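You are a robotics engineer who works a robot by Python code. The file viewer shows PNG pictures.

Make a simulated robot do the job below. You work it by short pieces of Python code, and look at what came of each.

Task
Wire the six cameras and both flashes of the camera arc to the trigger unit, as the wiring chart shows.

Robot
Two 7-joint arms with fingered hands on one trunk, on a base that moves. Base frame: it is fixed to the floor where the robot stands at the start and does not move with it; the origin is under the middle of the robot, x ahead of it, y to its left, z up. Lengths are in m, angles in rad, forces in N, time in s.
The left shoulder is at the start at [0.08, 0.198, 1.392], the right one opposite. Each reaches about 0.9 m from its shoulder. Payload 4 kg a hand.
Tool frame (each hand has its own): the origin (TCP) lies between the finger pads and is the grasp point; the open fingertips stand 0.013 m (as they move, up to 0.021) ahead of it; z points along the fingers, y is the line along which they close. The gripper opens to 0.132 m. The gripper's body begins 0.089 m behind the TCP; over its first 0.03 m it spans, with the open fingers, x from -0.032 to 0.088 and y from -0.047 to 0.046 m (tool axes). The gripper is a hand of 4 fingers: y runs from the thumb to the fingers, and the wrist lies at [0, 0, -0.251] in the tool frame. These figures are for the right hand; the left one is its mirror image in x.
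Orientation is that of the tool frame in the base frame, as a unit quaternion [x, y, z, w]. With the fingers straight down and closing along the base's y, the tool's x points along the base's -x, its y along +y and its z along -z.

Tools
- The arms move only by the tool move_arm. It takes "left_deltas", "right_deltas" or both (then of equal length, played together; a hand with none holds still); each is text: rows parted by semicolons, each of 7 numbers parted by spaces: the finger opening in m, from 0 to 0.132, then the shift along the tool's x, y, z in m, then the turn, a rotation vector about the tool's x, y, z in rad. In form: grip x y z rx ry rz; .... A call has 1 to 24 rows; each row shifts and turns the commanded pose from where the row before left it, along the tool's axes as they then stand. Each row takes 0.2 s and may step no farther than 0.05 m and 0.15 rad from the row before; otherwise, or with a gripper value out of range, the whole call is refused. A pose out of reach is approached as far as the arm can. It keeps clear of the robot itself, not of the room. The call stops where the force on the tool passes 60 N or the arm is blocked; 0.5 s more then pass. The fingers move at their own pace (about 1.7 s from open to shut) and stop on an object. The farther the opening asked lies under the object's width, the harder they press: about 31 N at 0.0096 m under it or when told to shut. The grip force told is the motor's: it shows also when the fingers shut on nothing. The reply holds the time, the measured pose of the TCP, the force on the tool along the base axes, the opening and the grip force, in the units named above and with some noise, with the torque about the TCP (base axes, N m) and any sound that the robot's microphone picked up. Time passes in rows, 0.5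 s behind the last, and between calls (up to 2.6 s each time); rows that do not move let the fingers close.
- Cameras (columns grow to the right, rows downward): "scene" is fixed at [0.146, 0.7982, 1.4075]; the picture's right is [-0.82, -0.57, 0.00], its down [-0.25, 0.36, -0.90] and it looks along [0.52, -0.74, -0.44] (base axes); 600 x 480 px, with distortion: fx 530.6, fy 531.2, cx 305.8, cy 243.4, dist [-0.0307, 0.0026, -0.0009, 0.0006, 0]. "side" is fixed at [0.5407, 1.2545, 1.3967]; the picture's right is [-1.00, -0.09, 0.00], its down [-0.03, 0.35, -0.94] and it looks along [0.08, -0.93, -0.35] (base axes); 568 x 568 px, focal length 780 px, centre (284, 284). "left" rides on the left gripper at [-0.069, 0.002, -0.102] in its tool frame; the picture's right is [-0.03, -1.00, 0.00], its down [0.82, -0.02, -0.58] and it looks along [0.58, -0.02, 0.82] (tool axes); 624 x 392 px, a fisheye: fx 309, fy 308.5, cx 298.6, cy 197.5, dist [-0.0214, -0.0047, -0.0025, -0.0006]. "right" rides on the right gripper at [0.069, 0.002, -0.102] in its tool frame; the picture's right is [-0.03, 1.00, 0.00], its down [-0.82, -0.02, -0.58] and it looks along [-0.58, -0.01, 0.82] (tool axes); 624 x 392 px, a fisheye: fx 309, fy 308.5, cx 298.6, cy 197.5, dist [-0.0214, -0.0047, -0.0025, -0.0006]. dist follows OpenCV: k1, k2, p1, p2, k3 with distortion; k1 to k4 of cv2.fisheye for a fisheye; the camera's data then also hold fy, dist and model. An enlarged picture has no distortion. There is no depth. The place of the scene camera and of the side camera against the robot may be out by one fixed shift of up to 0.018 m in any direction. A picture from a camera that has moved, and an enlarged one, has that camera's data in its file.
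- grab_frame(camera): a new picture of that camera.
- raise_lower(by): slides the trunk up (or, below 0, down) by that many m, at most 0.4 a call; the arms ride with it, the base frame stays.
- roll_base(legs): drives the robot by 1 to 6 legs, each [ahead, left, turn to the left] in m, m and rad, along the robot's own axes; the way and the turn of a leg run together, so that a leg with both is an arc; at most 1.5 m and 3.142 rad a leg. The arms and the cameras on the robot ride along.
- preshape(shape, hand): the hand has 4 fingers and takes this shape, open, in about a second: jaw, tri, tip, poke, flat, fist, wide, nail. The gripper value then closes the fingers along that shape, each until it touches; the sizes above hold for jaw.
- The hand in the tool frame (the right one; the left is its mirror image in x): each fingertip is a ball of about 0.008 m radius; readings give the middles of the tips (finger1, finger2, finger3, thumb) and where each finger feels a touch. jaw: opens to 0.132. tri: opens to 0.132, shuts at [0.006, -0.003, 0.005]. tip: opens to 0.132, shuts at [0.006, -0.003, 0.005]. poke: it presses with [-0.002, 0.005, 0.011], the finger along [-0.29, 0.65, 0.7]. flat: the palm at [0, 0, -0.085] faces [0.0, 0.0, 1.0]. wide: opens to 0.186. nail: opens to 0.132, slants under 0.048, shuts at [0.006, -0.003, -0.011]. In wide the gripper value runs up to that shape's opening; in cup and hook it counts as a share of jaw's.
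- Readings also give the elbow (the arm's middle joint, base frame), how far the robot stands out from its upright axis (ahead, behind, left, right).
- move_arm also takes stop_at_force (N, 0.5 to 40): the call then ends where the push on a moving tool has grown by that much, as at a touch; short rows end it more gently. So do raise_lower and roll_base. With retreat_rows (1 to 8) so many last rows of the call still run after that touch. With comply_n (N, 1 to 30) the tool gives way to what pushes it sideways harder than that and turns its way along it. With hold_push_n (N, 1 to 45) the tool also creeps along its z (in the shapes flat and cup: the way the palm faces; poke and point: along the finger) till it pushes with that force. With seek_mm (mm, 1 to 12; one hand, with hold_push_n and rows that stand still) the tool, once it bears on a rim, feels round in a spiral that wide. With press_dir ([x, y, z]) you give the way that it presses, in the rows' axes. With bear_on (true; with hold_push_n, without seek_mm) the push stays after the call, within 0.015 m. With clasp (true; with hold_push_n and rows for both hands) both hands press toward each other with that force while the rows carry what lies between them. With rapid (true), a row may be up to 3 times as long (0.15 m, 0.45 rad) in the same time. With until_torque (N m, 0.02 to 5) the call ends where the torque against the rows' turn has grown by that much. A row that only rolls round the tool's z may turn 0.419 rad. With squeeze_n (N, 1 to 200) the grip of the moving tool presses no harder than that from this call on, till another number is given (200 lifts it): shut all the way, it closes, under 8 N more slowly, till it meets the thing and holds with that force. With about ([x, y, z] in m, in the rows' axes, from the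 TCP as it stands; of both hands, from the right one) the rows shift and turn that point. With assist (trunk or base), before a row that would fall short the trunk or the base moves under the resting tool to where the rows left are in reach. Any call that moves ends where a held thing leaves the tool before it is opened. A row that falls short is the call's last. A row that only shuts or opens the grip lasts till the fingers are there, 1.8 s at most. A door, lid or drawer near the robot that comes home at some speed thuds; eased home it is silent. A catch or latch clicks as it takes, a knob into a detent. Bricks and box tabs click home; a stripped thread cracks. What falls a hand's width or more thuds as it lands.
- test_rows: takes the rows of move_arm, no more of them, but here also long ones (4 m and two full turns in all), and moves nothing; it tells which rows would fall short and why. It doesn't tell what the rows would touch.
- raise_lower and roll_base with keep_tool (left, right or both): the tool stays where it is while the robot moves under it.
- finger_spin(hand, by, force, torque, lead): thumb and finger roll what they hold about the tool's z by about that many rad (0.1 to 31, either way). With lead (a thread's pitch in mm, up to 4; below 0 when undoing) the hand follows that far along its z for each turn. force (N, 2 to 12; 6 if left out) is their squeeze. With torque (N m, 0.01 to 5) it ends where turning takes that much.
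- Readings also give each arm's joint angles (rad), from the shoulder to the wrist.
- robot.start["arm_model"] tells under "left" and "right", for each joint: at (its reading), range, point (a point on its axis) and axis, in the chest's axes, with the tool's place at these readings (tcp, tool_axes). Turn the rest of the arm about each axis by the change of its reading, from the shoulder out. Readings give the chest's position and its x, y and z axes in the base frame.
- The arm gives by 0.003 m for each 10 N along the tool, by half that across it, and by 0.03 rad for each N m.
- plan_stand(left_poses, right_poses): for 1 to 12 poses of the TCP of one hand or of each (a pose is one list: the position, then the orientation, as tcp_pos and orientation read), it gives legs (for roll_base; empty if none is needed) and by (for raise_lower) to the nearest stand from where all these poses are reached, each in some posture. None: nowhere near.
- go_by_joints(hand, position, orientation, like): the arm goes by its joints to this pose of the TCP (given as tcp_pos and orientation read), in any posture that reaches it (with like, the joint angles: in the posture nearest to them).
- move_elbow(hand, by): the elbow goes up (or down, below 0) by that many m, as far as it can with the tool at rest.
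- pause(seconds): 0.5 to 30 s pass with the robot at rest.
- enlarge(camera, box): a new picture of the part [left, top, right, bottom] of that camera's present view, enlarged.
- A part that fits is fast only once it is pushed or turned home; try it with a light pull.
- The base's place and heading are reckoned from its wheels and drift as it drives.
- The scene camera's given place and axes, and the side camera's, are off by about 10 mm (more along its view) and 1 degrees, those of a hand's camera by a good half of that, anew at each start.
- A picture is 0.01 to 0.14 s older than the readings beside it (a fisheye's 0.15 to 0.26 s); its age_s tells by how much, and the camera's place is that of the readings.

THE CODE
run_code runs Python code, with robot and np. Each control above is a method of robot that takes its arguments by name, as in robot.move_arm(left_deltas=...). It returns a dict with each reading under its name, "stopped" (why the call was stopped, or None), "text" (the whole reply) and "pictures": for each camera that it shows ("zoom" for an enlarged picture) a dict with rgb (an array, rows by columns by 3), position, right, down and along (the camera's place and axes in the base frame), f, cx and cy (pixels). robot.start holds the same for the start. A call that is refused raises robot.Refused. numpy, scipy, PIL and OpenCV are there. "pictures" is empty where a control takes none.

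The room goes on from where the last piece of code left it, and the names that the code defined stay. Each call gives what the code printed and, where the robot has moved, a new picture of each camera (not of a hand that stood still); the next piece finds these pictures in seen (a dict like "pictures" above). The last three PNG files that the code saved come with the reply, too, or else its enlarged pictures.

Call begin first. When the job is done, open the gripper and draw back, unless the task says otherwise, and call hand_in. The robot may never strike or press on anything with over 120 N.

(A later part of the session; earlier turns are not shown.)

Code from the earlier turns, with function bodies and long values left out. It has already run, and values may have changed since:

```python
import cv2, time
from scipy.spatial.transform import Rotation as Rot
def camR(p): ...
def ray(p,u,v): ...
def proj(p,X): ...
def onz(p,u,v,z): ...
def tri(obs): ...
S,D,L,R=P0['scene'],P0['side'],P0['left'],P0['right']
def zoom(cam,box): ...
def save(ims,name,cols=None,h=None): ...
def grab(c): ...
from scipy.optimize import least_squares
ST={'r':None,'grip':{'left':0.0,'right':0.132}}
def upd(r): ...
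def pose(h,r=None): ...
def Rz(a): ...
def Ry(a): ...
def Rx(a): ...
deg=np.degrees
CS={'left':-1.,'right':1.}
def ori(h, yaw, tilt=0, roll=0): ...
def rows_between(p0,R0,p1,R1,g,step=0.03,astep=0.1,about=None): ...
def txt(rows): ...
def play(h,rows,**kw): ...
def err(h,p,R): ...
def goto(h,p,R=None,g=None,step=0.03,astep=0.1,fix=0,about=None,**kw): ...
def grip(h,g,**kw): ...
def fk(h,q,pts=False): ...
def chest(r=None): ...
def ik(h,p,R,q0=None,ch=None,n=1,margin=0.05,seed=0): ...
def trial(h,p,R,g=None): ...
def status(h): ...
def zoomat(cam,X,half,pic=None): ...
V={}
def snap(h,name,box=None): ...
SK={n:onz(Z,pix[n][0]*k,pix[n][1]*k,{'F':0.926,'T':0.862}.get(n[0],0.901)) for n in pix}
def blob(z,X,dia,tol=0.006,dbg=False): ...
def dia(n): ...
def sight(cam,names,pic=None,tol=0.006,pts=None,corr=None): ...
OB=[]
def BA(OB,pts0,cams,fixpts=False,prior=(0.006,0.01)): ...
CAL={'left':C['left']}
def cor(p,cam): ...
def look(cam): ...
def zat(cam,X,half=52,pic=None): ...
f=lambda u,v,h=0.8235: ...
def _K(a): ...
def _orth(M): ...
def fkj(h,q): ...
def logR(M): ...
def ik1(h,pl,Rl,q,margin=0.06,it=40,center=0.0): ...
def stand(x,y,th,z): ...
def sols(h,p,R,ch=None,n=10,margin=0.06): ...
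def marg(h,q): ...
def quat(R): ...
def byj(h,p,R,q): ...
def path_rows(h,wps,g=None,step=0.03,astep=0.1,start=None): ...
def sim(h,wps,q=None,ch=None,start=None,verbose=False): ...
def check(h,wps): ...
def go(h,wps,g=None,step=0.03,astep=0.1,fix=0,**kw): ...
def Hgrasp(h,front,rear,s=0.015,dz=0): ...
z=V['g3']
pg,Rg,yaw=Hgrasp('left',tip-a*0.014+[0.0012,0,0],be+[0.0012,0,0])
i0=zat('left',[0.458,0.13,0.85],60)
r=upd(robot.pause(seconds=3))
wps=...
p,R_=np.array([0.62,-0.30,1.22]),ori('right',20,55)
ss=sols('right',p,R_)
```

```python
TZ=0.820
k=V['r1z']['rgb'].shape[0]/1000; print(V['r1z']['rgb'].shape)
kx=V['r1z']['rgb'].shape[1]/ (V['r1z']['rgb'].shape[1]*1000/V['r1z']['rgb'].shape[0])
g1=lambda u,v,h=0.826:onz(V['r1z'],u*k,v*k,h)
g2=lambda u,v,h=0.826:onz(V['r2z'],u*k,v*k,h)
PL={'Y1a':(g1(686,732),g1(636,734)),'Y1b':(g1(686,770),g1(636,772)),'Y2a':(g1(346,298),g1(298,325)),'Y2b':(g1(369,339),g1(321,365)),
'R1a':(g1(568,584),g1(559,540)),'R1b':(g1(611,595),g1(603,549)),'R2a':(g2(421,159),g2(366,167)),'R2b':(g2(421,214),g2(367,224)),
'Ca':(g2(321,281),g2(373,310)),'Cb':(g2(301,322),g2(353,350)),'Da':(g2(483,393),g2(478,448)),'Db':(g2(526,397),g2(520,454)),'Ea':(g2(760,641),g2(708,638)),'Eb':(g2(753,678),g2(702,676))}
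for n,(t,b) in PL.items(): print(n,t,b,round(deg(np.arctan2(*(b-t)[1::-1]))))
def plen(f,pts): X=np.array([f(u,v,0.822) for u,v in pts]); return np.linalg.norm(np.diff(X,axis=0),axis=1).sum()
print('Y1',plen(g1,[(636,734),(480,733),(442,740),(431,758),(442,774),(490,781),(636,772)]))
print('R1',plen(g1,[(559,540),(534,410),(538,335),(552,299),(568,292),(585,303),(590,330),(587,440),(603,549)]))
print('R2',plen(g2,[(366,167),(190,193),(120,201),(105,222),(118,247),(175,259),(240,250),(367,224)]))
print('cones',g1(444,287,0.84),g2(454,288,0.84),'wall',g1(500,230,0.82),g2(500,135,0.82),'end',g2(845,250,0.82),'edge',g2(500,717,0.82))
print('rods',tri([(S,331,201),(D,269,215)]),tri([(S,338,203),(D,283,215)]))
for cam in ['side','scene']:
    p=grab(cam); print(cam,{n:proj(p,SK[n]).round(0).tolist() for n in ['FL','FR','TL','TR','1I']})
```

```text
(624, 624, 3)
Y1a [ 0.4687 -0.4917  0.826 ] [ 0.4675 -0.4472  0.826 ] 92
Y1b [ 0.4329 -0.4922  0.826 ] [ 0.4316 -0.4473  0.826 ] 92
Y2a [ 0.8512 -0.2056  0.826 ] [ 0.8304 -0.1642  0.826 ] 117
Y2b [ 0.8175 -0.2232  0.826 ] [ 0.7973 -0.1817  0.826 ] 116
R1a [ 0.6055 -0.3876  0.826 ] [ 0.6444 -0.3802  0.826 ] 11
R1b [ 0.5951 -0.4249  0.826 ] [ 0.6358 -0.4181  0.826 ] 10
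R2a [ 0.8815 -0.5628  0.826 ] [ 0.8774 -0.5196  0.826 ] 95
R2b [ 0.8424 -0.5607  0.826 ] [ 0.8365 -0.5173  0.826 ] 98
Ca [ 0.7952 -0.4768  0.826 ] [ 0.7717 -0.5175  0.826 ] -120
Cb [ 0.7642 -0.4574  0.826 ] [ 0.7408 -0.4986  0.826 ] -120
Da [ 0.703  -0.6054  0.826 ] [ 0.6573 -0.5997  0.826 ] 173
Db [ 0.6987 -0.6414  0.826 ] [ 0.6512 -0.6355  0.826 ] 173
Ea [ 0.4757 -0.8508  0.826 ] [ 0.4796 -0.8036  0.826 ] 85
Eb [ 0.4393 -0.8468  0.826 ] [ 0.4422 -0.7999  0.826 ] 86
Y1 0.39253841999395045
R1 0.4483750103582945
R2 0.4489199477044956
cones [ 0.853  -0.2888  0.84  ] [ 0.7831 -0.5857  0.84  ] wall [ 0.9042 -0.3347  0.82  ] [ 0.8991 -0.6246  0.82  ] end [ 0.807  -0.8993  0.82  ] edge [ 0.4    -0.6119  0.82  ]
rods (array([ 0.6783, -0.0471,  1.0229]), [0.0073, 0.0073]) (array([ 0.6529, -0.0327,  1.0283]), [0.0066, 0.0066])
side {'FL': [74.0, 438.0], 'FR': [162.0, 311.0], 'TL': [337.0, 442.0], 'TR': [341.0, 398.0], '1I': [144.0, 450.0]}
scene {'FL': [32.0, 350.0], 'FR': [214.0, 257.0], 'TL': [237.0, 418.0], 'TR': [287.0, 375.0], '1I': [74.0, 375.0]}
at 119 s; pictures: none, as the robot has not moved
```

```python
def fitcam(p,pairs):
    def f(c):
        CAL['tmp']=c; q=cor(p,'tmp')
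        return np.r_[np.concatenate([proj(q,SK[n])-uv for n,uv in pairs.items()]),c[:3]/0.01,c[3:]/0.02]
    return least_squares(f,np.zeros(6)).x
CAL['side']=fitcam(D,{'FL':(65,440),'FR':(156,306),'TL':(337,437),'TR':(340,394)})
CAL['scene']=fitcam(S,{'FL':(30,348),'FR':(211,256),'TL':(229,414),'TR':(278,375)})
print(CAL)
OBF=[]
for cam in ['side','scene']:
    o=sight(cam,SK,tol=0.008,corr=lambda p:cor(p,cam)); OBF.append(o); print(cam,list(o['obs']))
C,P=BA(OB+OBF,SK,['left','side','scene'])
for n in P: print(n,P[n])
```

```text
{'left': array([-0.0002, -0.0029,  0.0067,  0.0022, -0.0097, -0.0049]), 'tmp': array([ 0.0171, -0.0056, -0.0172, -0.0037, -0.006 , -0.0072]), 'side': array([ 0.004 ,  0.0004,  0.0272, -0.0083,  0.0014,  0.0164]), 'scene': array([ 0.0171, -0.0056, -0.0172, -0.0037, -0.006 , -0.0072])}
side ['FL', '1I', '1O', '2I', '2O', '3I', '3O', '4I', '4O', '5I', '5O', '6I', '6O', 'FR', 'TL', 'TO', 'TB', 'TR']
scene ['FL', '1I', '1O', '2I', '2O', '3I', '3O', '4I', '4O', '5I', '5O', '6I', '6O', 'FR', 'TL', 'TO', 'TB', 'TR']
left 14 rms mm 0.16 max 0.33
left 14 rms mm 0.3 max 0.46
left 11 rms mm 0.21 max 0.54
left 16 rms mm 0.16 max 0.35
left 13 rms mm 0.45 max 0.68
side 18 rms mm 0.05 max 0.13
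scene 18 rms mm 0.05 max 0.1
left [-0.0002 -0.0031  0.0067  0.0016 -0.0094 -0.005 ] sd [0.0005 0.0008 0.0005 0.0032 0.0016 0.0012]
side [-0.0046  0.0045  0.0277 -0.0031  0.0078  0.0075] sd [0.0028 0.0025 0.002  0.0023 0.0023 0.0038]
scene [ 0.0146  0.0018 -0.0229  0.004  -0.0012 -0.0117] sd [0.0033 0.0032 0.0015 0.003  0.0032 0.0036]
1I [0.7687 0.4968 0.8992]
1O [0.744  0.4835 0.8994]
2I [0.7064 0.4513 0.8993]
2O [0.6893 0.4291 0.8993]
3I [0.6679 0.3844 0.8993]
3O [0.6612 0.3571 0.8993]
4I [0.6599 0.3076 0.8993]
4O [0.665  0.2801 0.8993]
5I [0.6838 0.2344 0.8993]
5O [0.6995 0.2114 0.8992]
6I [0.7354 0.1775 0.8991]
6O [0.7592 0.1629 0.8992]
FL [0.8431 0.5175 0.9213]
FR [0.8321 0.1385 0.9211]
TB [0.5468 0.3166 0.8576]
TL [0.5488 0.3926 0.8577]
TO [0.5478 0.3546 0.8575]
TR [0.5457 0.2786 0.8575]
at 119 s; pictures: 290_zoom.png, 291_zoom.png, 292_zoom.png
```

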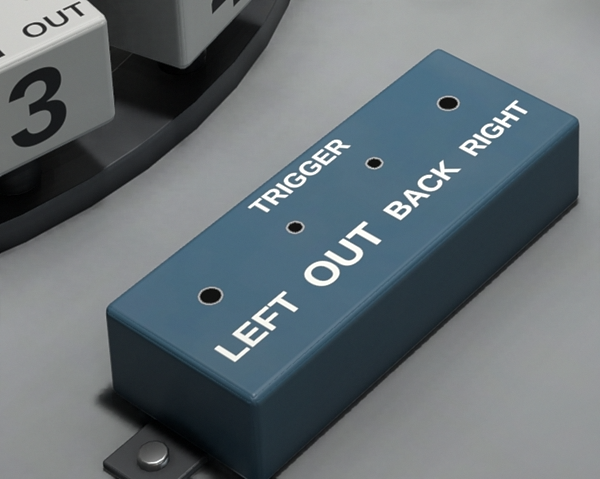

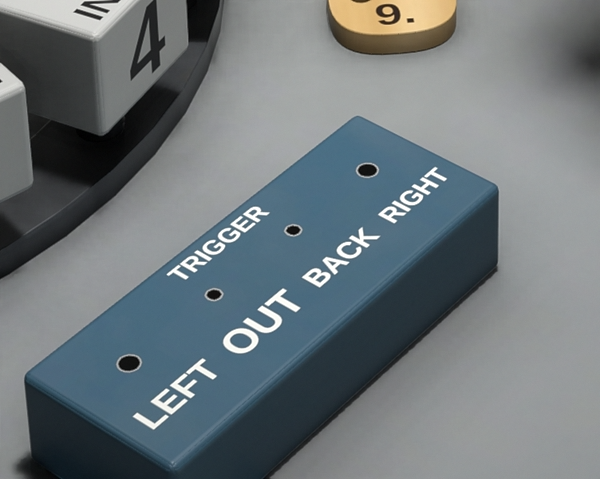

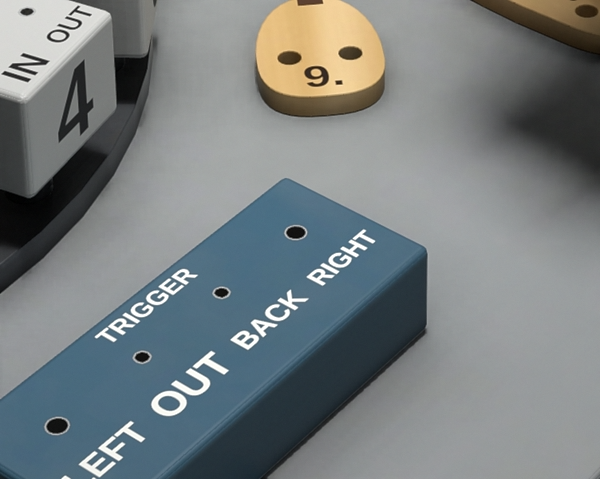

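```python
CAL.update(C); SK.update(P); SKW={n:SK[n].copy() for n in SK}
Rg=ori('left',-90,0)
go('left',[([0.47,0.31,1.07],Rg)],step=0.012); robot.pause(seconds=2)
go('left',[([0.47,0.335,1.02],Rg),([0.47,0.42,0.95],Rg),([0.47,0.48,0.87],Rg),([0.47,0.50,0.8395],Rg)],step=0.01)
i0=zat('side',[0.47,0.42,0.85],110)
grip('left',0.022); go('left',[([0.47,0.50,0.90],Rg)])
save([i0,zat('side',[0.47,0.42,0.85],110)],'a.png')
```

```text
at 133 s; pictures: scene, left, side, a.png
```

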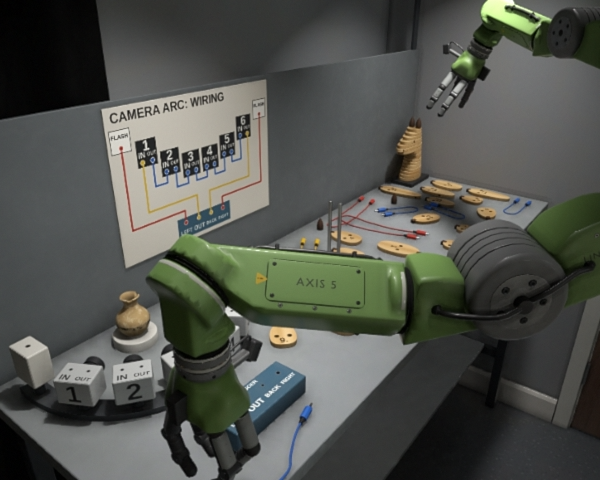

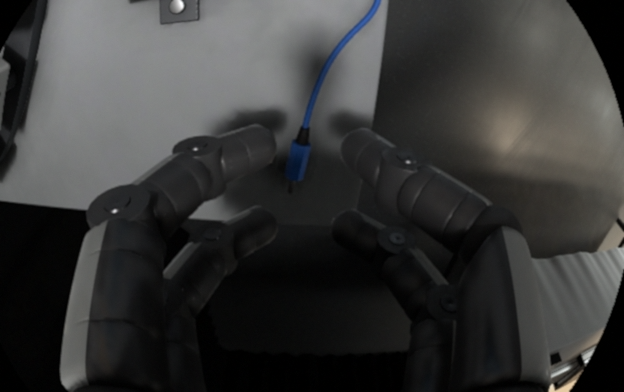

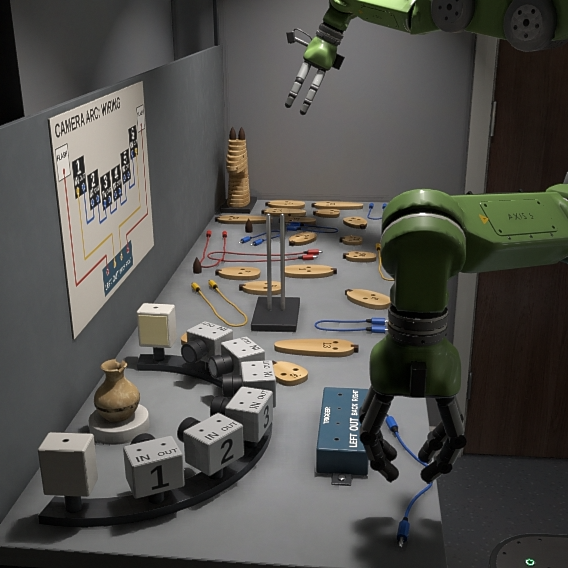

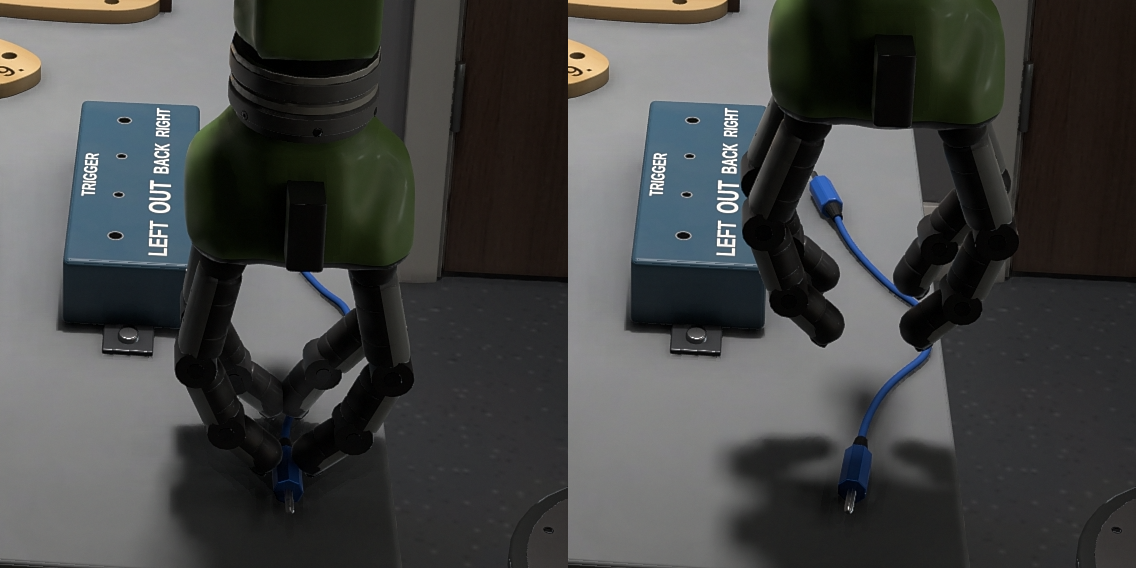

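```python
def sightc(cam,names=None,tol=0.006): return sight(cam,names or SK,tol=tol,corr=lambda p:cor(p,cam))
sub=['1O','2O','3I','3O','4I','4O','5I','6I','TL','TO','TB','TR']
go('left',[([0.50,0.47,1.03],Rg)],g=0.132)
for p,y,t in [([0.62,0.33,1.03],-90,30),([0.60,0.36,1.03],-170,10),([0.64,0.34,1.03],-45,45)]:
    go('left',[(p,ori('left',y,t))]); robot.pause(seconds=0.5); status('left')
    OB.append(sightc('left',sub)); print(list(OB[-1]['obs']))
go('left',[([0.48,0.52,1.12],ori('left',-20,30))])
go('right',[([0.60,-0.3,1.17],ori('right',20,30)),([0.60,0.0,1.17],ori('right',50,35))])
CAL['right']=np.zeros(6)
for p,y,t in [([0.62,0.16,1.06],60,40),([0.55,0.2,1.03],90,30),([0.64,0.18,1.07],20,30),([0.55,0.18,1.04],150,15)]:
    if not check('right',[(p,ori('right',y,t))]): continue
    go('right',[(p,ori('right',y,t))]); robot.pause(seconds=0.5); status('right')
    OB.append(sightc('right',['3I','3O','4I','4O','5I','5O','6I','6O','FR','TL','TO','TB','TR'],tol=0.011)); print(list(OB[-1]['obs']))
C,P=BA(OB+OBF,SK,['left','right','side','scene'])
for n in P: print(n,P[n],(P[n]-SK[n])*1000)
save([np.zeros((10,10,3))],'a.png')
```

```text
left p [0.6201, 0.3298, 1.031] q [0.45, 0.764, 0.672, 0.19, 1.342, -2.323, 0.485] F [-0.2, 0.7, 0.4] w 0.1317 0.0 elbow [0.3364, 0.3242, 1.2701] chest [0.0054, -0.0018, 1.3788]
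['1O', '2O', '3I', '3O', '4I', '4O', '5I', '6I', 'TL', 'TO', 'TB', 'TR']
left p [0.5994, 0.3616, 1.0291] q [0.3, 0.696, 0.567, 0.55, 1.054, -2.613, -0.632] F [0.1, 0.5, 0.4] w 0.1317 0.0 elbow [0.3451, 0.2799, 1.2399] chest [0.0041, -0.0008, 1.3846]
['1O', '2O', '3I', '3O', '4I', '4O', '5I', 'TL', 'TO', 'TR']
left p [0.6401, 0.3401, 1.0304] q [0.559, 0.176, 1.157, 0.363, 1.335, -1.819, 0.824] F [0.0, 0.4, 0.9] w 0.1317 0.0 elbow [0.2513, 0.3078, 1.2075] chest [0.0036, -0.0008, 1.3754]
['2O', '3I', '3O', '4I', '4O', '5I', '6I', 'TL', 'TO', 'TB', 'TR']
off target right [0.0053 0.0041]
right p [0.6189, 0.1608, 1.0587] q [-0.443, 0.188, 1.119, 0.578, 0.843, -1.55, 1.424] F [0.1, 0.8, -1.4] w 0.132 0.0 elbow [0.2618, -0.1121, 1.1939] chest [0.0032, 0.0033, 1.3672]
['3I', '3O', '4I', '4O', '5I', '5O', '6I', '6O', 'FR', 'TL', 'TO', 'TB', 'TR']
right p [0.5516, 0.1995, 1.0314] q [-0.522, 0.367, 1.019, 0.398, 1.021, -1.817, 1.127] F [0.0, 0.2, 0.7] w 0.132 0.0 elbow [0.2798, -0.0798, 1.223] chest [0.0034, 0.0041, 1.373]
['4I', '4O', '5I', 'TO', 'TB', 'TR']
right p [0.6395, 0.179, 1.0687] q [-0.644, 0.466, 1.04, 0.3, 0.312, -1.559, 2.33] F [0.3, -0.2, 1.6] w 0.132 0.1 elbow [0.2774, -0.0507, 1.2545] chest [0.0031, 0.0031, 1.3782]
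['4I', '4O', '5I', '5O', '6I', '6O', 'TB', 'TR']
right p [0.55, 0.1787, 1.0416] q [-0.581, 1.051, 0.405, 0.182, 0.99, -2.173, 0.321] F [-0.3, 0.9, 0.1] w 0.132 0.0 elbow [0.3455, -0.0241, 1.3017] chest [0.004, 0.0024, 1.3686]
['3I', '3O', '4O', '5I', '5O', '6I', '6O', 'FR', 'TL', 'TO', 'TB', 'TR']
left 14 rms mm 0.25 max 0.55
left 14 rms mm 0.19 max 0.31
left 11 rms mm 0.49 max 0.77
left 16 rms mm 0.39 max 0.54
left 13 rms mm 0.6 max 0.8
left 12 rms mm 0.59 max 0.92
left 10 rms mm 0.99 max 1.42
left 11 rms mm 0.81 max 0.92
right 13 rms mm 0.79 max 1.18
right 6 rms mm 0.89 max 1.04
right 8 rms mm 1.01 max 1.4
right 12 rms mm 0.29 max 0.4
side 18 rms mm 0.08 max 0.16
scene 18 rms mm 0.09 max 0.21
left [-0.0016 -0.0029  0.0077  0.0044 -0.0067 -0.0077] sd [0.0003 0.0004 0.0003 0.0014 0.0012 0.0008]
right [ 0.0042 -0.0016  0.007  -0.0013  0.0048 -0.0007] sd [0.0005 0.0006 0.0004 0.0021 0.0016 0.0007]
side [-0.0008  0.0089  0.0277 -0.0002  0.0038  0.0089] sd [0.0019 0.0021 0.0015 0.002  0.0016 0.0023]
scene [ 0.0154  0.0064 -0.0226  0.0081 -0.0035 -0.0125] sd [0.0022 0.0021 0.0013 0.0021 0.0022 0.0024]
1I [0.7685 0.498  0.8982] [-0.2552  1.2291 -1.0824]
1O [0.7438 0.4846 0.8981] [-0.1869  1.1826 -1.2409]
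2I [0.7063 0.4524 0.8982] [-0.0714  1.0442 -1.141 ]
2O [0.6894 0.4302 0.8982] [ 0.0676  1.0782 -1.142 ]
3I [0.6681 0.3854 0.8982] [ 0.2709  1.0199 -1.1768]
3O [0.6616 0.3581 0.8982] [ 0.3671  0.9748 -1.1445]
4I [0.6603 0.3086 0.8983] [ 0.453   0.9815 -1.0756]
4O [0.6655 0.2812 0.8984] [ 0.5264  1.1312 -0.8896]
5I [0.6845 0.2356 0.8985] [ 0.6692  1.1346 -0.7916]
5O [0.7003 0.2125 0.8987] [ 0.772   1.1161 -0.5116]
6I [0.7364 0.1787 0.8988] [ 0.9803  1.2255 -0.3173]
6O [0.76   0.1641 0.8989] [ 0.8447  1.2475 -0.3346]
FL [0.8427 0.519  0.9202] [-0.3706  1.4287 -1.0743]
FR [0.8331 0.1396 0.9207] [ 1.0365  1.0883 -0.3994]
TB [0.5474 0.3171 0.8563] [ 0.6457  0.5583 -1.2245]
TL [0.5493 0.3932 0.8563] [ 0.4259  0.5435 -1.3885]
TO [0.5483 0.3551 0.8561] [ 0.4733  0.5322 -1.4607]
TR [0.5465 0.2792 0.8563] [ 0.7196  0.5754 -1.1921]
at 169 s; pictures: scene, right, left, side, a.png
```

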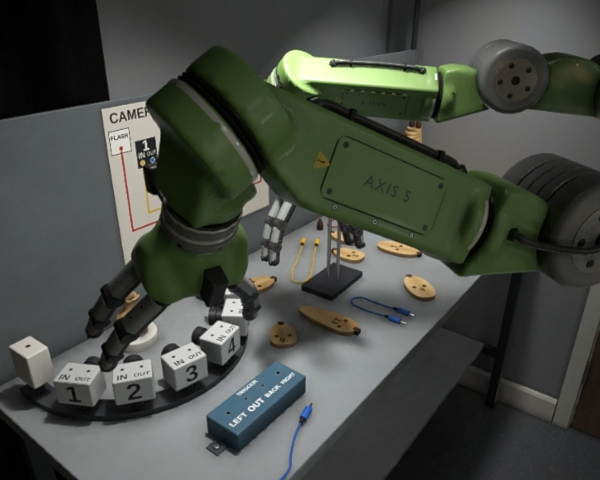

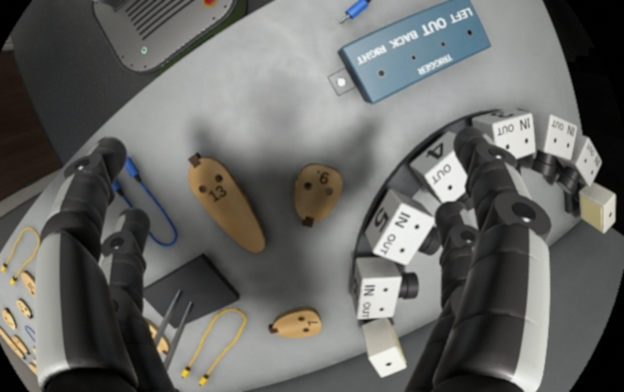

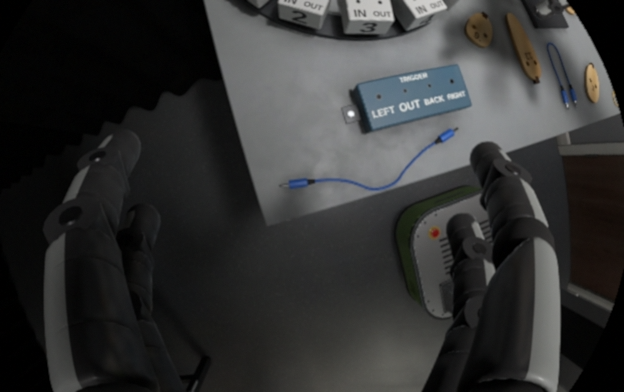

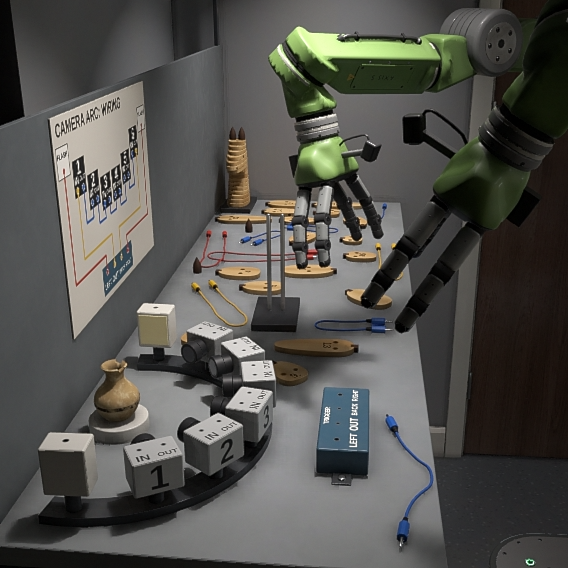

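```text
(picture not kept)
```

```python
C,P=BA(OB,SKW,['left','right'],fixpts=True); CAL.update(C)
lib4=r'''
W2B={'R':np.eye(3),'t':np.zeros(3)}
def w2b(X): return np.asarray(X,float)@W2B['R'].T+W2B['t']
def b2w(X): return (np.asarray(X,float)-W2B['t'])@W2B['R']
def cor(p,cam):
    c=CAL.get(cam,np.zeros(6)); R=camR(p); q=dict(p); pos=np.array(p['position'])+R@c[:3]; R2=R@Rot.from_rotvec(c[3:]).as_matrix()
    if cam in('side','scene'): pos=w2b(pos); R2=W2B['R']@R2
    q['position']=pos; q['right'],q['down'],q['along']=R2.T; q['cam']=cam; return q
BASEPIC={c:{k:v for k,v in robot.start['pictures'][c].items()} for c in('side','scene')}
def zat(cam,X,half=52,pic=None):
    if pic is None: pic=cor(BASEPIC[cam],cam) if cam in BASEPIC else look(cam)
    return cor(zoomat(cam,X,half,pic),cam)
OBS={}
def addbox(n,c,hs,yaw=0): OBS[n]=(np.array(c,float),np.array(hs,float),Rz(yaw))
TY=-0.027
addbox('table',[0.655,-0.165,0.79],[0.25,0.76,0.03],TY)
addbox('wall',[0.958,-0.165,1.05],[0.05,0.80,0.30],TY)
addbox('rods',[0.666,-0.04,0.92],[0.025,0.018,0.11])
addbox('rodbase',[0.665,-0.035,0.826],[0.04,0.06,0.008])
addbox('vase',[0.84,0.328,0.87],[0.04,0.04,0.07])
addbox('horse',[0.84,-0.83,0.95],[0.07,0.09,0.15])
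addbox('cone1',[0.853,-0.289,0.84],[0.01,0.01,0.02]); addbox('cone2',[0.783,-0.586,0.84],[0.01,0.01,0.02])
for i in '123456':
    a,b=SKW[i+'I'],SKW[i+'O']; t=(a-b)/np.linalg.norm(a-b); nrm=np.array([t[1],-t[0],0]); yw=np.arctan2(nrm[1],nrm[0]); m=(a+b)/2
    addbox('cam'+i,m-0.006*nrm-[0,0,0.04],[0.0215,0.0285,0.04],yw); addbox('lens'+i,m+0.028*nrm-[0,0,0.024],[0.014,0.016,0.016],yw)
for n in('FL','FR'): addbox('fl'+n,SKW[n]-[0,0,0.05],[0.026,0.018,0.05])
addbox('trig',(SKW['TO']+SKW['TB'])/2-[0.006,0,0.019],[0.032,0.08,0.019],TY)
def plugged(n): addbox('plug'+n,SKW[n]+[0,0,0.012],[0.0055,0.0055,0.012]); addbox('boot'+n,SKW[n]+[0,0,0.03],[0.003,0.003,0.008])
def handsph(h,g):
    s=CS[h]; S=[]; t=0.008+g/2+(0.002 if g<0.01 else 0); t=max(t,0.012); d=t-0.012
    ch=[(t,0.005),(0.030+0.95*d,-0.009-0.12*d if d<0.02 else -0.011),(0.043+0.65*d if d<0.02 else 0.056+0.05*d,-0.042),(0.035,-0.085)]
    for c in(-0.018,0.018):
        for sy in(-1,1):
            for (y0,z0),(y1,z1),m in zip(ch[:-1],ch[1:],(3,4,5)):
                for f in np.arange(m)/m: S.append([s*c,sy*(y0+(y1-y0)*f),z0+(z1-z0)*f,0.0082])
    for c in(-0.016,0.016):
        for y in(-0.031,0,0.031):
            for z in(-0.103,-0.122): S.append([s*c,y,z,0.017])
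    for z in(-0.106,-0.115,-0.124): S.append([-s*0.039,0,z,0.01])
    S+=[[s*0.073,0,-0.112,0.019],[s*0.05,0,-0.115,0.012],[0,0,-0.15,0.031],[0,0,-0.18,0.033],[0,0,-0.21,0.042],[0,0,-0.25,0.05]]
    return np.array(S)
def sdf(X,r,skip=()):
    X=b2w(X); best=(9,None)
    for n,(c,hs,R) in OBS.items():
        if n in skip: continue
        d=np.abs((X-c)@R)-hs; v=np.linalg.norm(np.maximum(d,0),axis=1)+np.minimum(d.max(1),0)-r; i=v.argmin()
        if v[i]<best[0]: best=(round(float(v[i]),4),n,int(i))
    return best
def armsph(h,q,ch):
    p,R,P,A=fkj(h,q); cp,cR=ch; S=[[*P[2],0.07],[*P[3],0.07]]
    for f in np.linspace(0,1,6): S.append([*(P[4]+(P[5]-P[4])*f),0.052])
    S.append([*((P[3]+P[4])/2),0.055]); S=np.array(S); S[:,:3]=S[:,:3]@cR.T+cp; return S
def clear(h,p,R,g=0.012,q=None,ch=None,skip=()):
    S=handsph(h,g).copy(); S[:,:3]=S[:,:3]@R.T+p
    if q is not None: S=np.vstack([S,armsph(h,q,ch or chest())])
    return sdf(S[:,:3],S[:,3],skip)
def pathclear(h,wps,g,skip=()):
    cp,cR=chest(); q=np.array(ST['r'][h+'_joint angles']); p0,R0=pose(h); best=(9,)
    for p,R in wps:
        p=np.array(p,float); rv=logR(R0.T@R); n=int(max(1,np.linalg.norm(p-p0)/0.015,np.linalg.norm(rv)/0.08))+1
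        for i in range(1,n+1):
            pi=p0+(p-p0)*i/n; Ri=R0@Rot.from_rotvec(rv*i/n).as_matrix()
            e,q=ik1(h,cR.T@(pi-cp),cR.T@Ri,q,margin=0.02,it=15)
            c=clear(h,pi,Ri,g,q,skip=skip)
            if c[0]<best[0]: best=(*c,pi.round(3).tolist())
        p0,R0=p,R
    return best
def go(h,wps,g=None,step=0.03,astep=0.1,fix=0,mind=0.004,skip=(),**kw):
    c=pathclear(h,wps,max(ST['grip'][h],g or 0),skip)
    if c[0]<mind: raise RuntimeError(f'clearance {c}')
    if not check(h,wps): raise RuntimeError('path not in reach')
    r=play(h,path_rows(h,wps,g,step,astep),**kw)
    if r['stopped'] and 'stop_at_force' not in kw: raise RuntimeError(r['stopped'])
    if fix and not r['stopped']: r=goto(h,*wps[-1],fix=fix-1)
    e=err(h,np.array(wps[-1][0]),wps[-1][1])
    if not r['stopped'] and (e[0]>0.004 or e[1]>0.03): print('off target',h,np.round(e,4))
    return r
DIM={'blue':(0.0059,0.024,0.014,0.0018),'yellow':(0.0059,0.024,0.014,0.0018),'red':(0.0065,0.026,0.010,0.0028)}
def cmask(rgb,col):
    I=cv2.GaussianBlur(rgb.astype(np.float32),(0,0),0.8); R,G,B=I[...,0],I[...,1],I[...,2]
    if col=='blue': m=((B-R)/(B+12)>0.42)&((B-G)/(B+12)>0.24)
    elif col=='yellow': m=((G-B)/(G+12)>0.47)&(G>0.62*R)
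    else: m=((R-np.maximum(G,B))/(R+12)>0.42)
    return m.astype(np.uint8)
def frame_a(a):
    a=a/np.linalg.norm(a); u=np.cross(a,[0,0,1.]) if abs(a[2])<0.7 else np.cross(a,[0,1.,0]); u/=np.linalg.norm(u); return a,u,np.cross(a,u)
def bodypts(F,a,col,roll=None):
    r,L,_,_=DIM[col]; a,u,v=frame_a(a)
    if roll is None: an=np.arange(24)*np.pi/12; rr=r*1.04
    else: an=roll+np.pi/8+np.arange(8)*np.pi/4; rr=r/np.cos(np.pi/8)
    ring=rr*(np.cos(an)[:,None]*u+np.sin(an)[:,None]*v)
    return np.vstack([F+ring,F-a*L+ring])
def hull_sd(Hp,pts):
    idx=cv2.convexHull(Hp.astype(np.float32),returnPoints=False)[:,0]; Hh=Hp[idx]; e=np.roll(Hh,-1,0)-Hh
    n=np.stack([e[:,1],-e[:,0]],1); n/=np.maximum(np.linalg.norm(n,axis=1),1e-9)[:,None]
    if ((Hh.mean(0)-Hh[0])@n[0])>0: n=-n
    return (pts@n.T-(Hh*n).sum(1)).max(1)
def contour(z,F,a,col,tol):
    m=cmask(z['rgb'],col); s=z['f']/((F-z['position'])@z['along'])
    kk=int(0.0045*s)|1; el=cv2.getStructuringElement(cv2.MORPH_ELLIPSE,(kk,kk))
    m=cv2.morphologyEx(m,cv2.MORPH_CLOSE,cv2.getStructuringElement(cv2.MORPH_ELLIPSE,(int(0.002*s)|1,)*2))
    mo=cv2.dilate(cv2.morphologyEx(m,cv2.MORPH_OPEN,el),cv2.getStructuringElement(cv2.MORPH_ELLIPSE,(int(0.003*s)|1,)*2))&m
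    cs,_=cv2.findContours(mo,cv2.RETR_EXTERNAL,cv2.CHAIN_APPROX_NONE); Hp=proj(z,bodypts(F,a,col)); out=[]
    for c in cs:
        c=c[:,0].astype(float)
        if len(c)>30 and hull_sd(Hp,c.mean(0)[None])[0]<tol*s: out.append(c)
    if not out: return np.zeros((0,2)),s
    c=np.vstack(out); H,W=m.shape; c=c[(c[:,0]>1)&(c[:,1]>1)&(c[:,0]<W-2)&(c[:,1]<H-2)]
    return c[::max(1,len(c)//200)],s
def fitplug(views,F0,a0,col,flat=False,tol=0.008,sp=0.01,sa=0.3,tips=(),oct=True):
    a0,u0,v0=frame_a(np.array(a0,float)); F0=np.array(F0,float); data=[(z,*contour(z,F0,a0,col,tol)) for z in views]; data=[d for d in data if len(d[1])]
    def un(x):
        if flat: a=Rz(x[3])@a0; return F0+[x[0],x[1],0],a,0.
        a=a0+x[3]*u0+x[4]*v0; return F0+x[:3],a/np.linalg.norm(a),(x[5] if oct else None)
    def f(x,sc):
        F,a,ro=un(x); B=bodypts(F,a,col,ro); res=[]
        for z,c,s in data:
            d=(hull_sd(proj(z,B),c)+0.5)/s
            w=np.where(d>0,np.sqrt(2*(np.sqrt(1+(d/sc)**2)-1)),-np.sqrt(np.log1p((d/sc)**2))*0.7)
            res.append(w*0.5)
        for z,uv in tips:
            s=z['f']/((F-z['position'])@z['along']); res.append((proj(z,F+a*(DIM[col][2]-0.0015))-uv)/s/0.00006)
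        return np.concatenate(res+[x[:3]/sp,x[3:5]/sa,x[5:]*0.01])
    best=None
    for r0 in ([0] if flat or not oct else [0,0.26,0.52]):
        x=np.zeros(6); x[5]=r0
        for sc in(0.003,0.0008,0.00025):
            s=least_squares(f,x,args=(sc,),x_scale=[1e-3]*3+[0.05,0.05,0.2],diff_step=None,max_nfev=40); x=s.x
        if best is None or s.cost<best.cost: best=s
    F,a,ro=un(best.x)
    return {'F':F,'a':a,'roll':ro,'tip':F+a*DIM[col][2],'col':col,'cost':best.cost,'n':[len(d[1]) for d in data],'cont':{id(d[0]):d[1] for d in data}}
def overlay(z,pl=None,marks=()):
    im=np.ascontiguousarray((255*(z['rgb']/255.)**0.7).astype(np.uint8))
    if pl:
        B=proj(z,bodypts(pl['F'],pl['a'],pl['col'],pl.get('roll')))
        cv2.polylines(im,[(cv2.convexHull(B.astype(np.float32))*16).astype(np.int32)],True,(0,255,0),1,cv2.LINE_AA,4)
        rp=DIM[pl['col']][3]; X=pl['tip']-pl['a']*rp; s=z['f']/((X-z['position'])@z['along'])
        cv2.circle(im,tuple((proj(z,X)*16).astype(int).tolist()),int(rp*s*16),(255,0,255),1,cv2.LINE_AA,4)
    for X in marks: cv2.drawMarker(im,tuple(proj(z,X).round().astype(int).tolist()),(255,60,0),cv2.MARKER_CROSS,14,1)
    return im
def Hpose(h,F,a,s=0.015,z=0.840):
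    a=np.array([a[0],a[1],0.]); a/=np.linalg.norm(a); yaw=deg(np.arctan2(-a[1],-a[0]))
    p=F-a*(s+0.018); p[2]=z
    return p,ori(h,yaw,0)
def plug0(n,col):
    t,b=PL[n]; t=w2b(t); b=w2b(b); a=(t-b)/np.linalg.norm(t-b); F=b+a*(0.010+DIM[col][1]); F[2]=TZ+DIM[col][0]; return F,a
'''
exec(lib4)
F,a=plug0('Y1a','yellow'); F+=[0.002,-0.003,0]; pg,Rg=Hpose('right',F,a); print(pg)
go('right',[([0.50,0.10,1.15],ori('right',120,15)),([0.50,-0.2,1.12],ori('right',100,10)),(pg+[0,0,0.2],Rg),(pg+[0,0,0.07],Rg)],g=0.045); robot.pause(seconds=0.5); status('right')
z=zat('right',F-a*0.012,70); pl=fitplug([z],F,a,'yellow',flat=True); print(pl['F'],pl['a'],pl['cost'])
save([overlay(z,pl)],'a.png')
```

```text
left 14 rms mm 0.27 max 0.52
left 14 rms mm 0.3 max 0.44
left 11 rms mm 0.24 max 0.42
left 16 rms mm 0.26 max 0.39
left 13 rms mm 0.5 max 0.81
left 12 rms mm 1.55 max 1.92
left 10 rms mm 1.96 max 2.25
left 11 rms mm 1.11 max 1.24
right 13 rms mm 0.66 max 1.03
right 6 rms mm 1.07 max 1.23
right 8 rms mm 1.89 max 2.09
right 12 rms mm 0.74 max 1.07
left [-0.0003 -0.0029  0.0066  0.0028 -0.0092 -0.0051] sd [0.0003 0.0003 0.0001 0.0009 0.001  0.0004]
right [ 0.0037  0.0008  0.0072  0.0048  0.005  -0.0006] sd [0.0005 0.0006 0.0002 0.0019 0.0016 0.0006]
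[ 0.4696 -0.4512  0.84  ]
right hand would fall short: row 2, 3, 4 (row 2: joint 3, 6 at its end (1 is at the shoulder); short by 0.204 m and 0.244 rad; another posture of the arm reaches the last pose; with assist the robot looks for a place from which the rows are in reach)
Traceback (most recent call last):
  File "code27", line 152, in <module>
    go('right',[([0.50,0.10,1.15],ori('right',120,15)),([0.50,-0.2,1.12],ori('right',100,10)),(pg+[0,0,0.2],Rg),(pg+[0,0,0.07],Rg)],g=0.045); robot.pause(seconds=0.5); status('right')
    ~~^^^^^^^^^^^^^^^^^^^^^^^^^^^^^^^^^^^^^^^^^^^^^^^^^^^^^^^^^^^^^^^^^^^^^^^^^^^^^^^^^^^^^^^^^^^^^^^^^^^^^^^^^^^^^^^^^^^^^^^^^^^^^^^^^^^^^^
RuntimeError: path not in reach
at 169 s; pictures: scene, side
```

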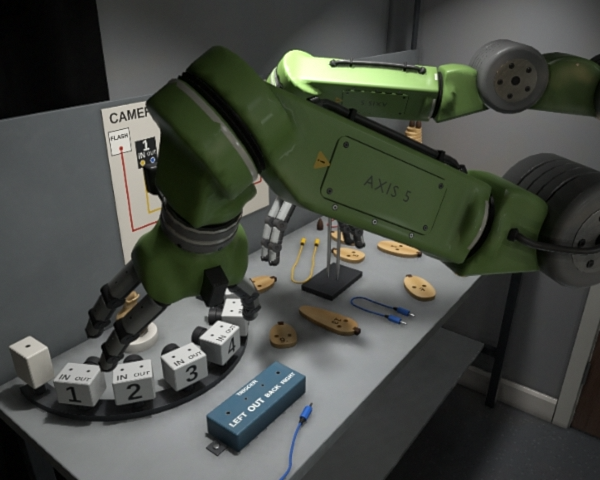

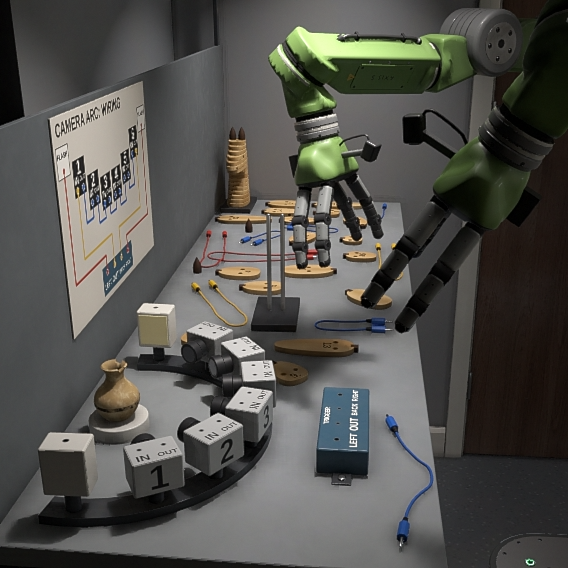

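```python
go('right',[([0.52,0.10,1.02],ori('right',120,10)),([0.52,-0.2,1.0],ori('right',100,10)),(pg+[0,0,0.13],Rg),(pg+[0,0,0.07],Rg)],g=0.045); robot.pause(seconds=0.5); status('right')
z=zat('right',F-a*0.012,70); pl=fitplug([z],F,a,'yellow',flat=True); print(pl['F'],pl['a'],pl['cost'])
save([overlay(z,pl)],'a.png')
```

```text
right p [0.4696, -0.4496, 0.9091] q [0.581, -0.086, 1.274, 0.452, 0.668, -2.004, 0.054] F [0.7, -0.2, 0.6] w 0.0432 0.1 elbow [0.2086, -0.2801, 1.177] chest [0.0028, 0.0006, 1.3725]
[ 0.4709 -0.4866  0.8259] [ 0.0348 -0.9994  0.    ] 22.416093194475774
at 176 s; pictures: scene, right, side, a.png
```

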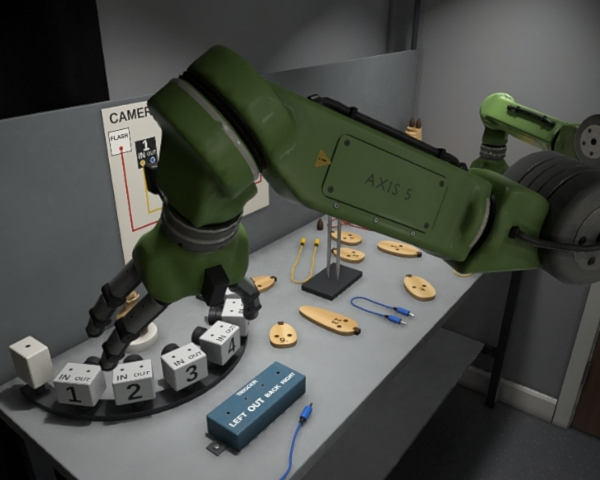

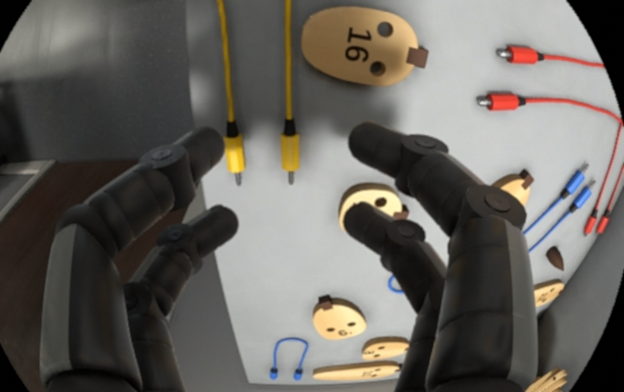

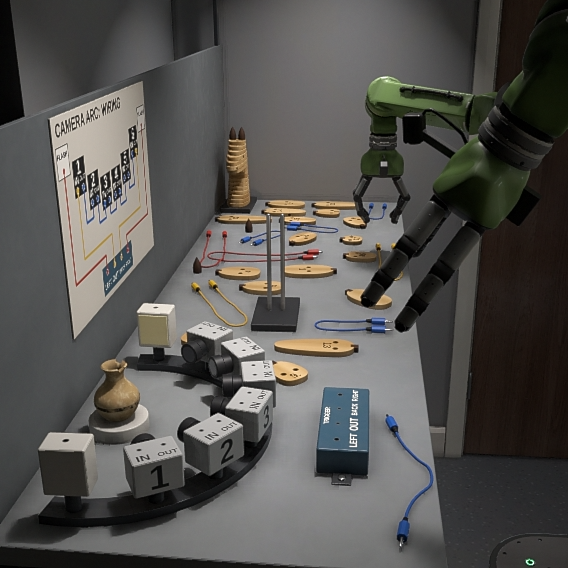

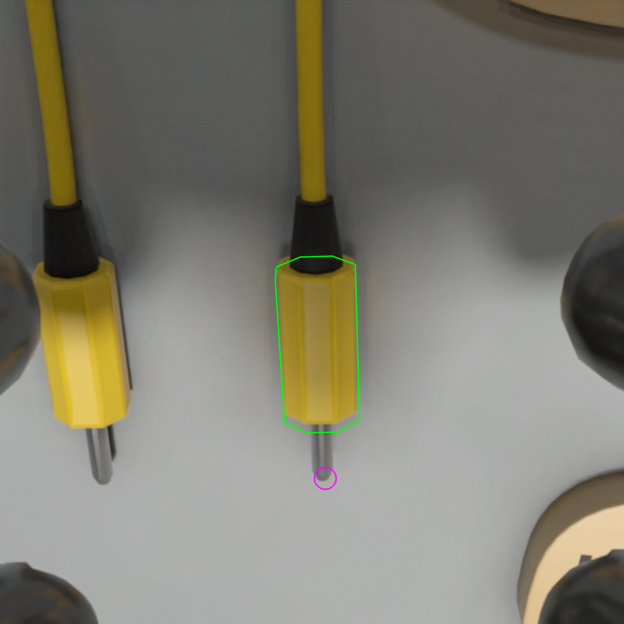

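```python
X=tri([(cor(D,'side'),391,422),(cor(S,'scene'),306,410)]); print(X)
vs=[zat('side',X[0],47),zat('scene',X[0],47)]
save(vs,'b.png',h=700)
for r_,L_ in [(0.0059,0.024),(0.0056,0.024),(0.0055,0.024),(0.0055,0.023),(0.0055,0.022),(0.0052,0.023)]:
    DIM['blue']=(r_,L_,0.014,0.0018); DIM['yellow']=DIM['blue']
    a0=np.array([0.5,-0.86,0]); p1=fitplug(vs,X[0]+a0*0.012,a0,'blue'); p2=fitplug([z],F,a,'yellow',flat=True)
    print(r_,L_,p1['F'],p1['a'],round(p1['cost'],1),round(p2['cost'],1))
```

```text
(array([0.4765, 0.2974, 0.8295]), [0.0012, 0.0012])
0.0059 0.024 [0.4773 0.291  0.8299] [ 0.2573 -0.923   0.2862] 124.2 22.4
0.0056 0.024 [0.4775 0.2906 0.8295] [ 0.2644 -0.929   0.2588] 139.5 11.3
0.0055 0.024 [0.4776 0.2905 0.8294] [ 0.273  -0.9298  0.247 ] 147.3 13.8
0.0055 0.023 [0.4776 0.2906 0.8295] [ 0.2762 -0.9235  0.2661] 173.7 10.9
0.0055 0.022 [0.4775 0.2907 0.8294] [ 0.2779 -0.9214  0.2718] 204.1 16.3
0.0052 0.023 [0.4778 0.2904 0.8293] [ 0.2888 -0.9232  0.2536] 211.2 42.3
at 176 s; pictures: b.png
```

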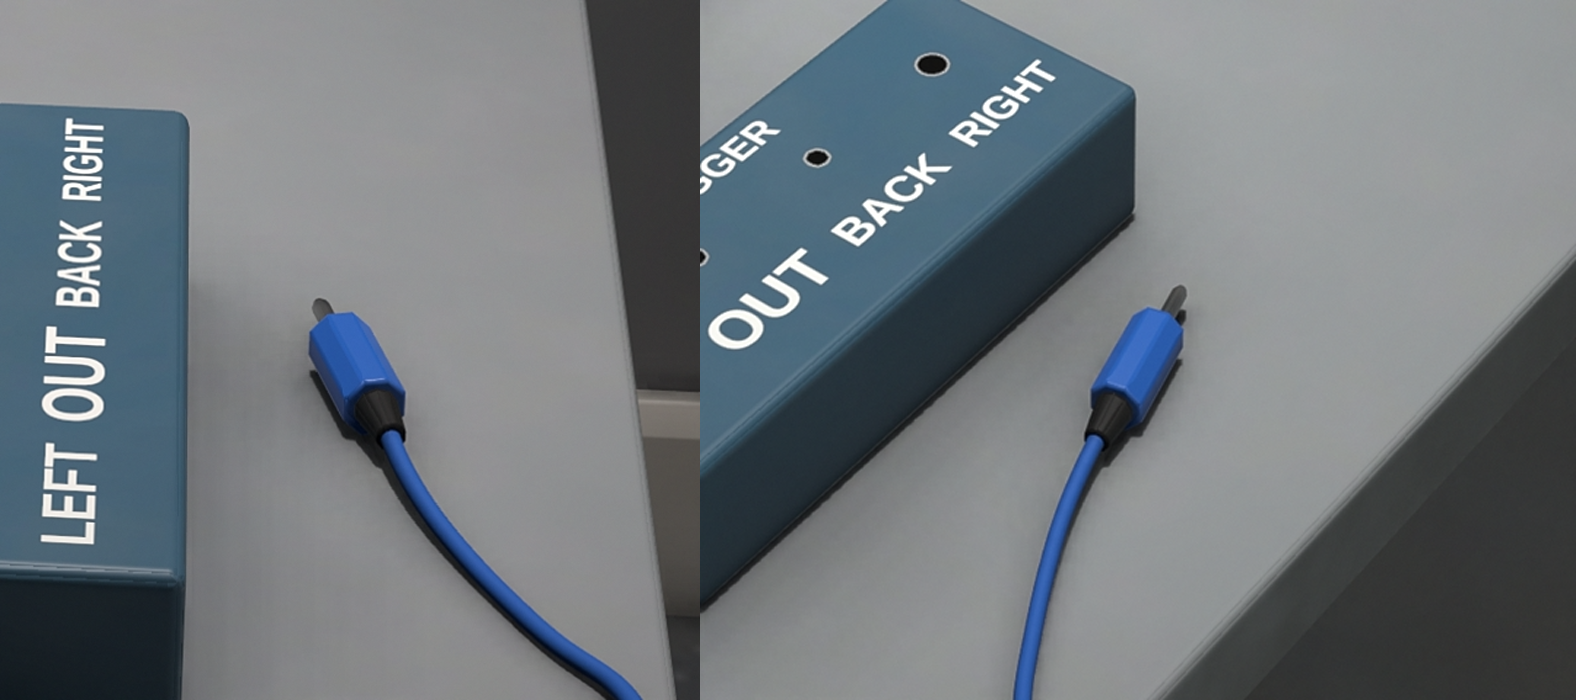

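```python
k0=vs[0]['rgb'].shape[0]/700;k1=vs[1]['rgb'].shape[0]/700
T=tri([(vs[0],320*k0,304*k0),(vs[1],480*k1,292*k1)]);B=tri([(vs[0],391*k0,433*k0),(vs[1],399*k1,438*k1)]);print(T,B,np.linalg.norm(T[0]-B[0]),(T[0]-B[0])/np.linalg.norm(T[0]-B[0]))
lib5=r'''
def bootpts(F,a,col,grow=0.0008):
    L=DIM[col][1]; a,u,v=frame_a(a); an=np.arange(12)*np.pi/6; ring=np.cos(an)[:,None]*u+np.sin(an)[:,None]*v
    return np.vstack([F-a*L+ring*(0.0042+grow),F-a*(L+0.016)+ring*(0.0028+grow)])
def contour(z,F,a,col,tol):
    m=cmask(z['rgb'],col); s=z['f']/((F-z['position'])@z['along'])
    kk=int(0.0042*s)|1; el=cv2.getStructuringElement(cv2.MORPH_ELLIPSE,(kk,kk))
    m=cv2.morphologyEx(m,cv2.MORPH_CLOSE,cv2.getStructuringElement(cv2.MORPH_ELLIPSE,(int(0.0015*s)|1,)*2))
    mo=cv2.dilate(cv2.morphologyEx(m,cv2.MORPH_OPEN,el),cv2.getStructuringElement(cv2.MORPH_ELLIPSE,(int(0.004*s)|1,)*2))
    cs,_=cv2.findContours(m,cv2.RETR_EXTERNAL,cv2.CHAIN_APPROX_NONE); Hp=proj(z,bodypts(F,a,col))
    if not cs: return np.zeros((0,2)),s
    c=np.vstack([c[:,0] for c in cs]); c=c[mo[c[:,1],c[:,0]]>0].astype(float)
    if len(c): c=c[hull_sd(Hp,c)<tol*s]
    H,W=m.shape; c=c[(c[:,0]>1)&(c[:,1]>1)&(c[:,0]<W-2)&(c[:,1]<H-2)]
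    return c[::max(1,len(c)//250)],s
def fitplug(views,F0,a0,col,flat=False,tol=0.008,sp=0.01,sa=0.3,tips=(),oct=True,Sp=None):
    a0,u0,v0=frame_a(np.array(a0,float)); F0=np.array(F0,float); data0=[(z,*contour(z,F0,a0,col,tol)) for z in views]; data0=[d for d in data0 if len(d[1])>10]
    def un(x):
        if flat: a=Rz(x[3])@a0; return F0+[x[0],x[1],0],a,0.
        a=a0+x[3]*u0+x[4]*v0; return F0+x[:3],a/np.linalg.norm(a),(x[5] if oct else None)
    def f(x,sc,data):
        F,a,ro=un(x); B=bodypts(F,a,col,ro); res=[]
        for z,c,s in data:
            d=(hull_sd(proj(z,B),c)+0.5)/s
            w=np.where(d>0,np.sqrt(2*(np.sqrt(1+(d/sc)**2)-1)),-np.sqrt(np.log1p((d/sc)**2))*0.7)
            res.append(w*0.5)
        for z,uv in tips:
            s=z['f']/((F-z['position'])@z['along']); res.append((proj(z,F+a*(DIM[col][2]-DIM[col][3]))-uv)/s/0.00005)
        return np.concatenate(res+[x[:3]/sp if Sp is None else Sp@x[:3],x[3:5]/sa,x[5:]*0.01])
    best=None
    x=np.zeros(6)
    for sc in(0.003,0.001): x=least_squares(f,x,args=(sc,data0),x_scale=[1e-3]*3+[0.05,0.05,0.2],max_nfev=30).x
    for it in range(2):
        F,a,ro=un(x); data=[]
        for z,c,s in data0:
            keep=(hull_sd(proj(z,bootpts(F,a,col)),c)>0)&(hull_sd(proj(z,bodypts(F,a,col)),c)<0.0015*s)
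            if keep.sum()>5: data.append((z,c[keep],s))
        best=None
        for r0 in ([0] if flat or not oct or it==0 else [0,0.26,0.52]):
            x1=x.copy(); x1[5]+=r0
            for sc in(0.0006,0.0002):
                s=least_squares(f,x1,args=(sc,data),x_scale=[1e-3]*3+[0.05,0.05,0.2],max_nfev=30); x1=s.x
            if best is None or s.cost<best.cost: best=s
        x=best.x
    F,a,ro=un(best.x)
    return {'F':F,'a':a,'roll':ro,'tip':F+a*DIM[col][2],'col':col,'cost':best.cost,'n':[len(d[1]) for d in data]}
'''
exec(lib5)
for r_,L_ in [(0.0059,0.025),(0.0059,0.024),(0.0056,0.025),(0.0056,0.024),(0.0055,0.024),(0.0055,0.023),(0.0053,0.024)]:
    DIM['blue']=(r_,L_,0.014,0.0018); DIM['yellow']=DIM['blue']
    p1=fitplug(vs,X[0]+a0*0.012,a0,'blue'); p2=fitplug([z],F,a,'yellow',flat=True)
    print(r_,L_,p1['F'],p1['a'],round(p1['cost'],1),round(p2['cost'],1),p1['tip'])
DIM['blue']=DIM['yellow']=(0.0056,0.024,0.014,0.0018)
p1=fitplug(vs,X[0]+a0*0.012,a0,'blue'); p2=fitplug([z],F,a,'yellow',flat=True)
save([overlay(v,p1) for v in vs]+[overlay(z,p2)],'a.png',h=560)
```

```text
(array([0.4803, 0.2771, 0.8273]), [0.0001, 0.0001]) (array([0.4697, 0.3212, 0.8272]), [0.0001, 0.0001]) 0.04531872686973708 [ 0.2339 -0.9722  0.003 ]
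0.0059 0.025 [0.4775 0.2892 0.8274] [ 0.2227 -0.9749  0.0029] 26.6 45.4 [0.4806 0.2755 0.8274]
0.0059 0.024 [0.4775 0.2892 0.8274] [ 0.2222 -0.975   0.0012] 16.8 23.9 [0.4806 0.2755 0.8274]
0.0056 0.025 [0.4776 0.289  0.8275] [ 0.226  -0.9741 -0.0007] 23.0 23.3 [0.4808 0.2753 0.8274]
0.0056 0.024 [0.4776 0.289  0.8274] [ 0.2261 -0.9741 -0.0013] 13.2 3.4 [0.4808 0.2753 0.8274]
0.0055 0.024 [0.4776 0.2889 0.8274] [ 0.2265 -0.974  -0.0039] 12.0 11.6 [0.4808 0.2753 0.8274]
0.0055 0.023 [0.4776 0.2889 0.8274] [ 0.2262 -0.9741 -0.0042] 11.8 12.9 [0.4808 0.2753 0.8273]
0.0053 0.024 [0.4777 0.2888 0.8275] [ 0.2267 -0.974   0.0029] 17.5 63.0 [0.4808 0.2751 0.8276]
at 176 s; pictures: a.png
```

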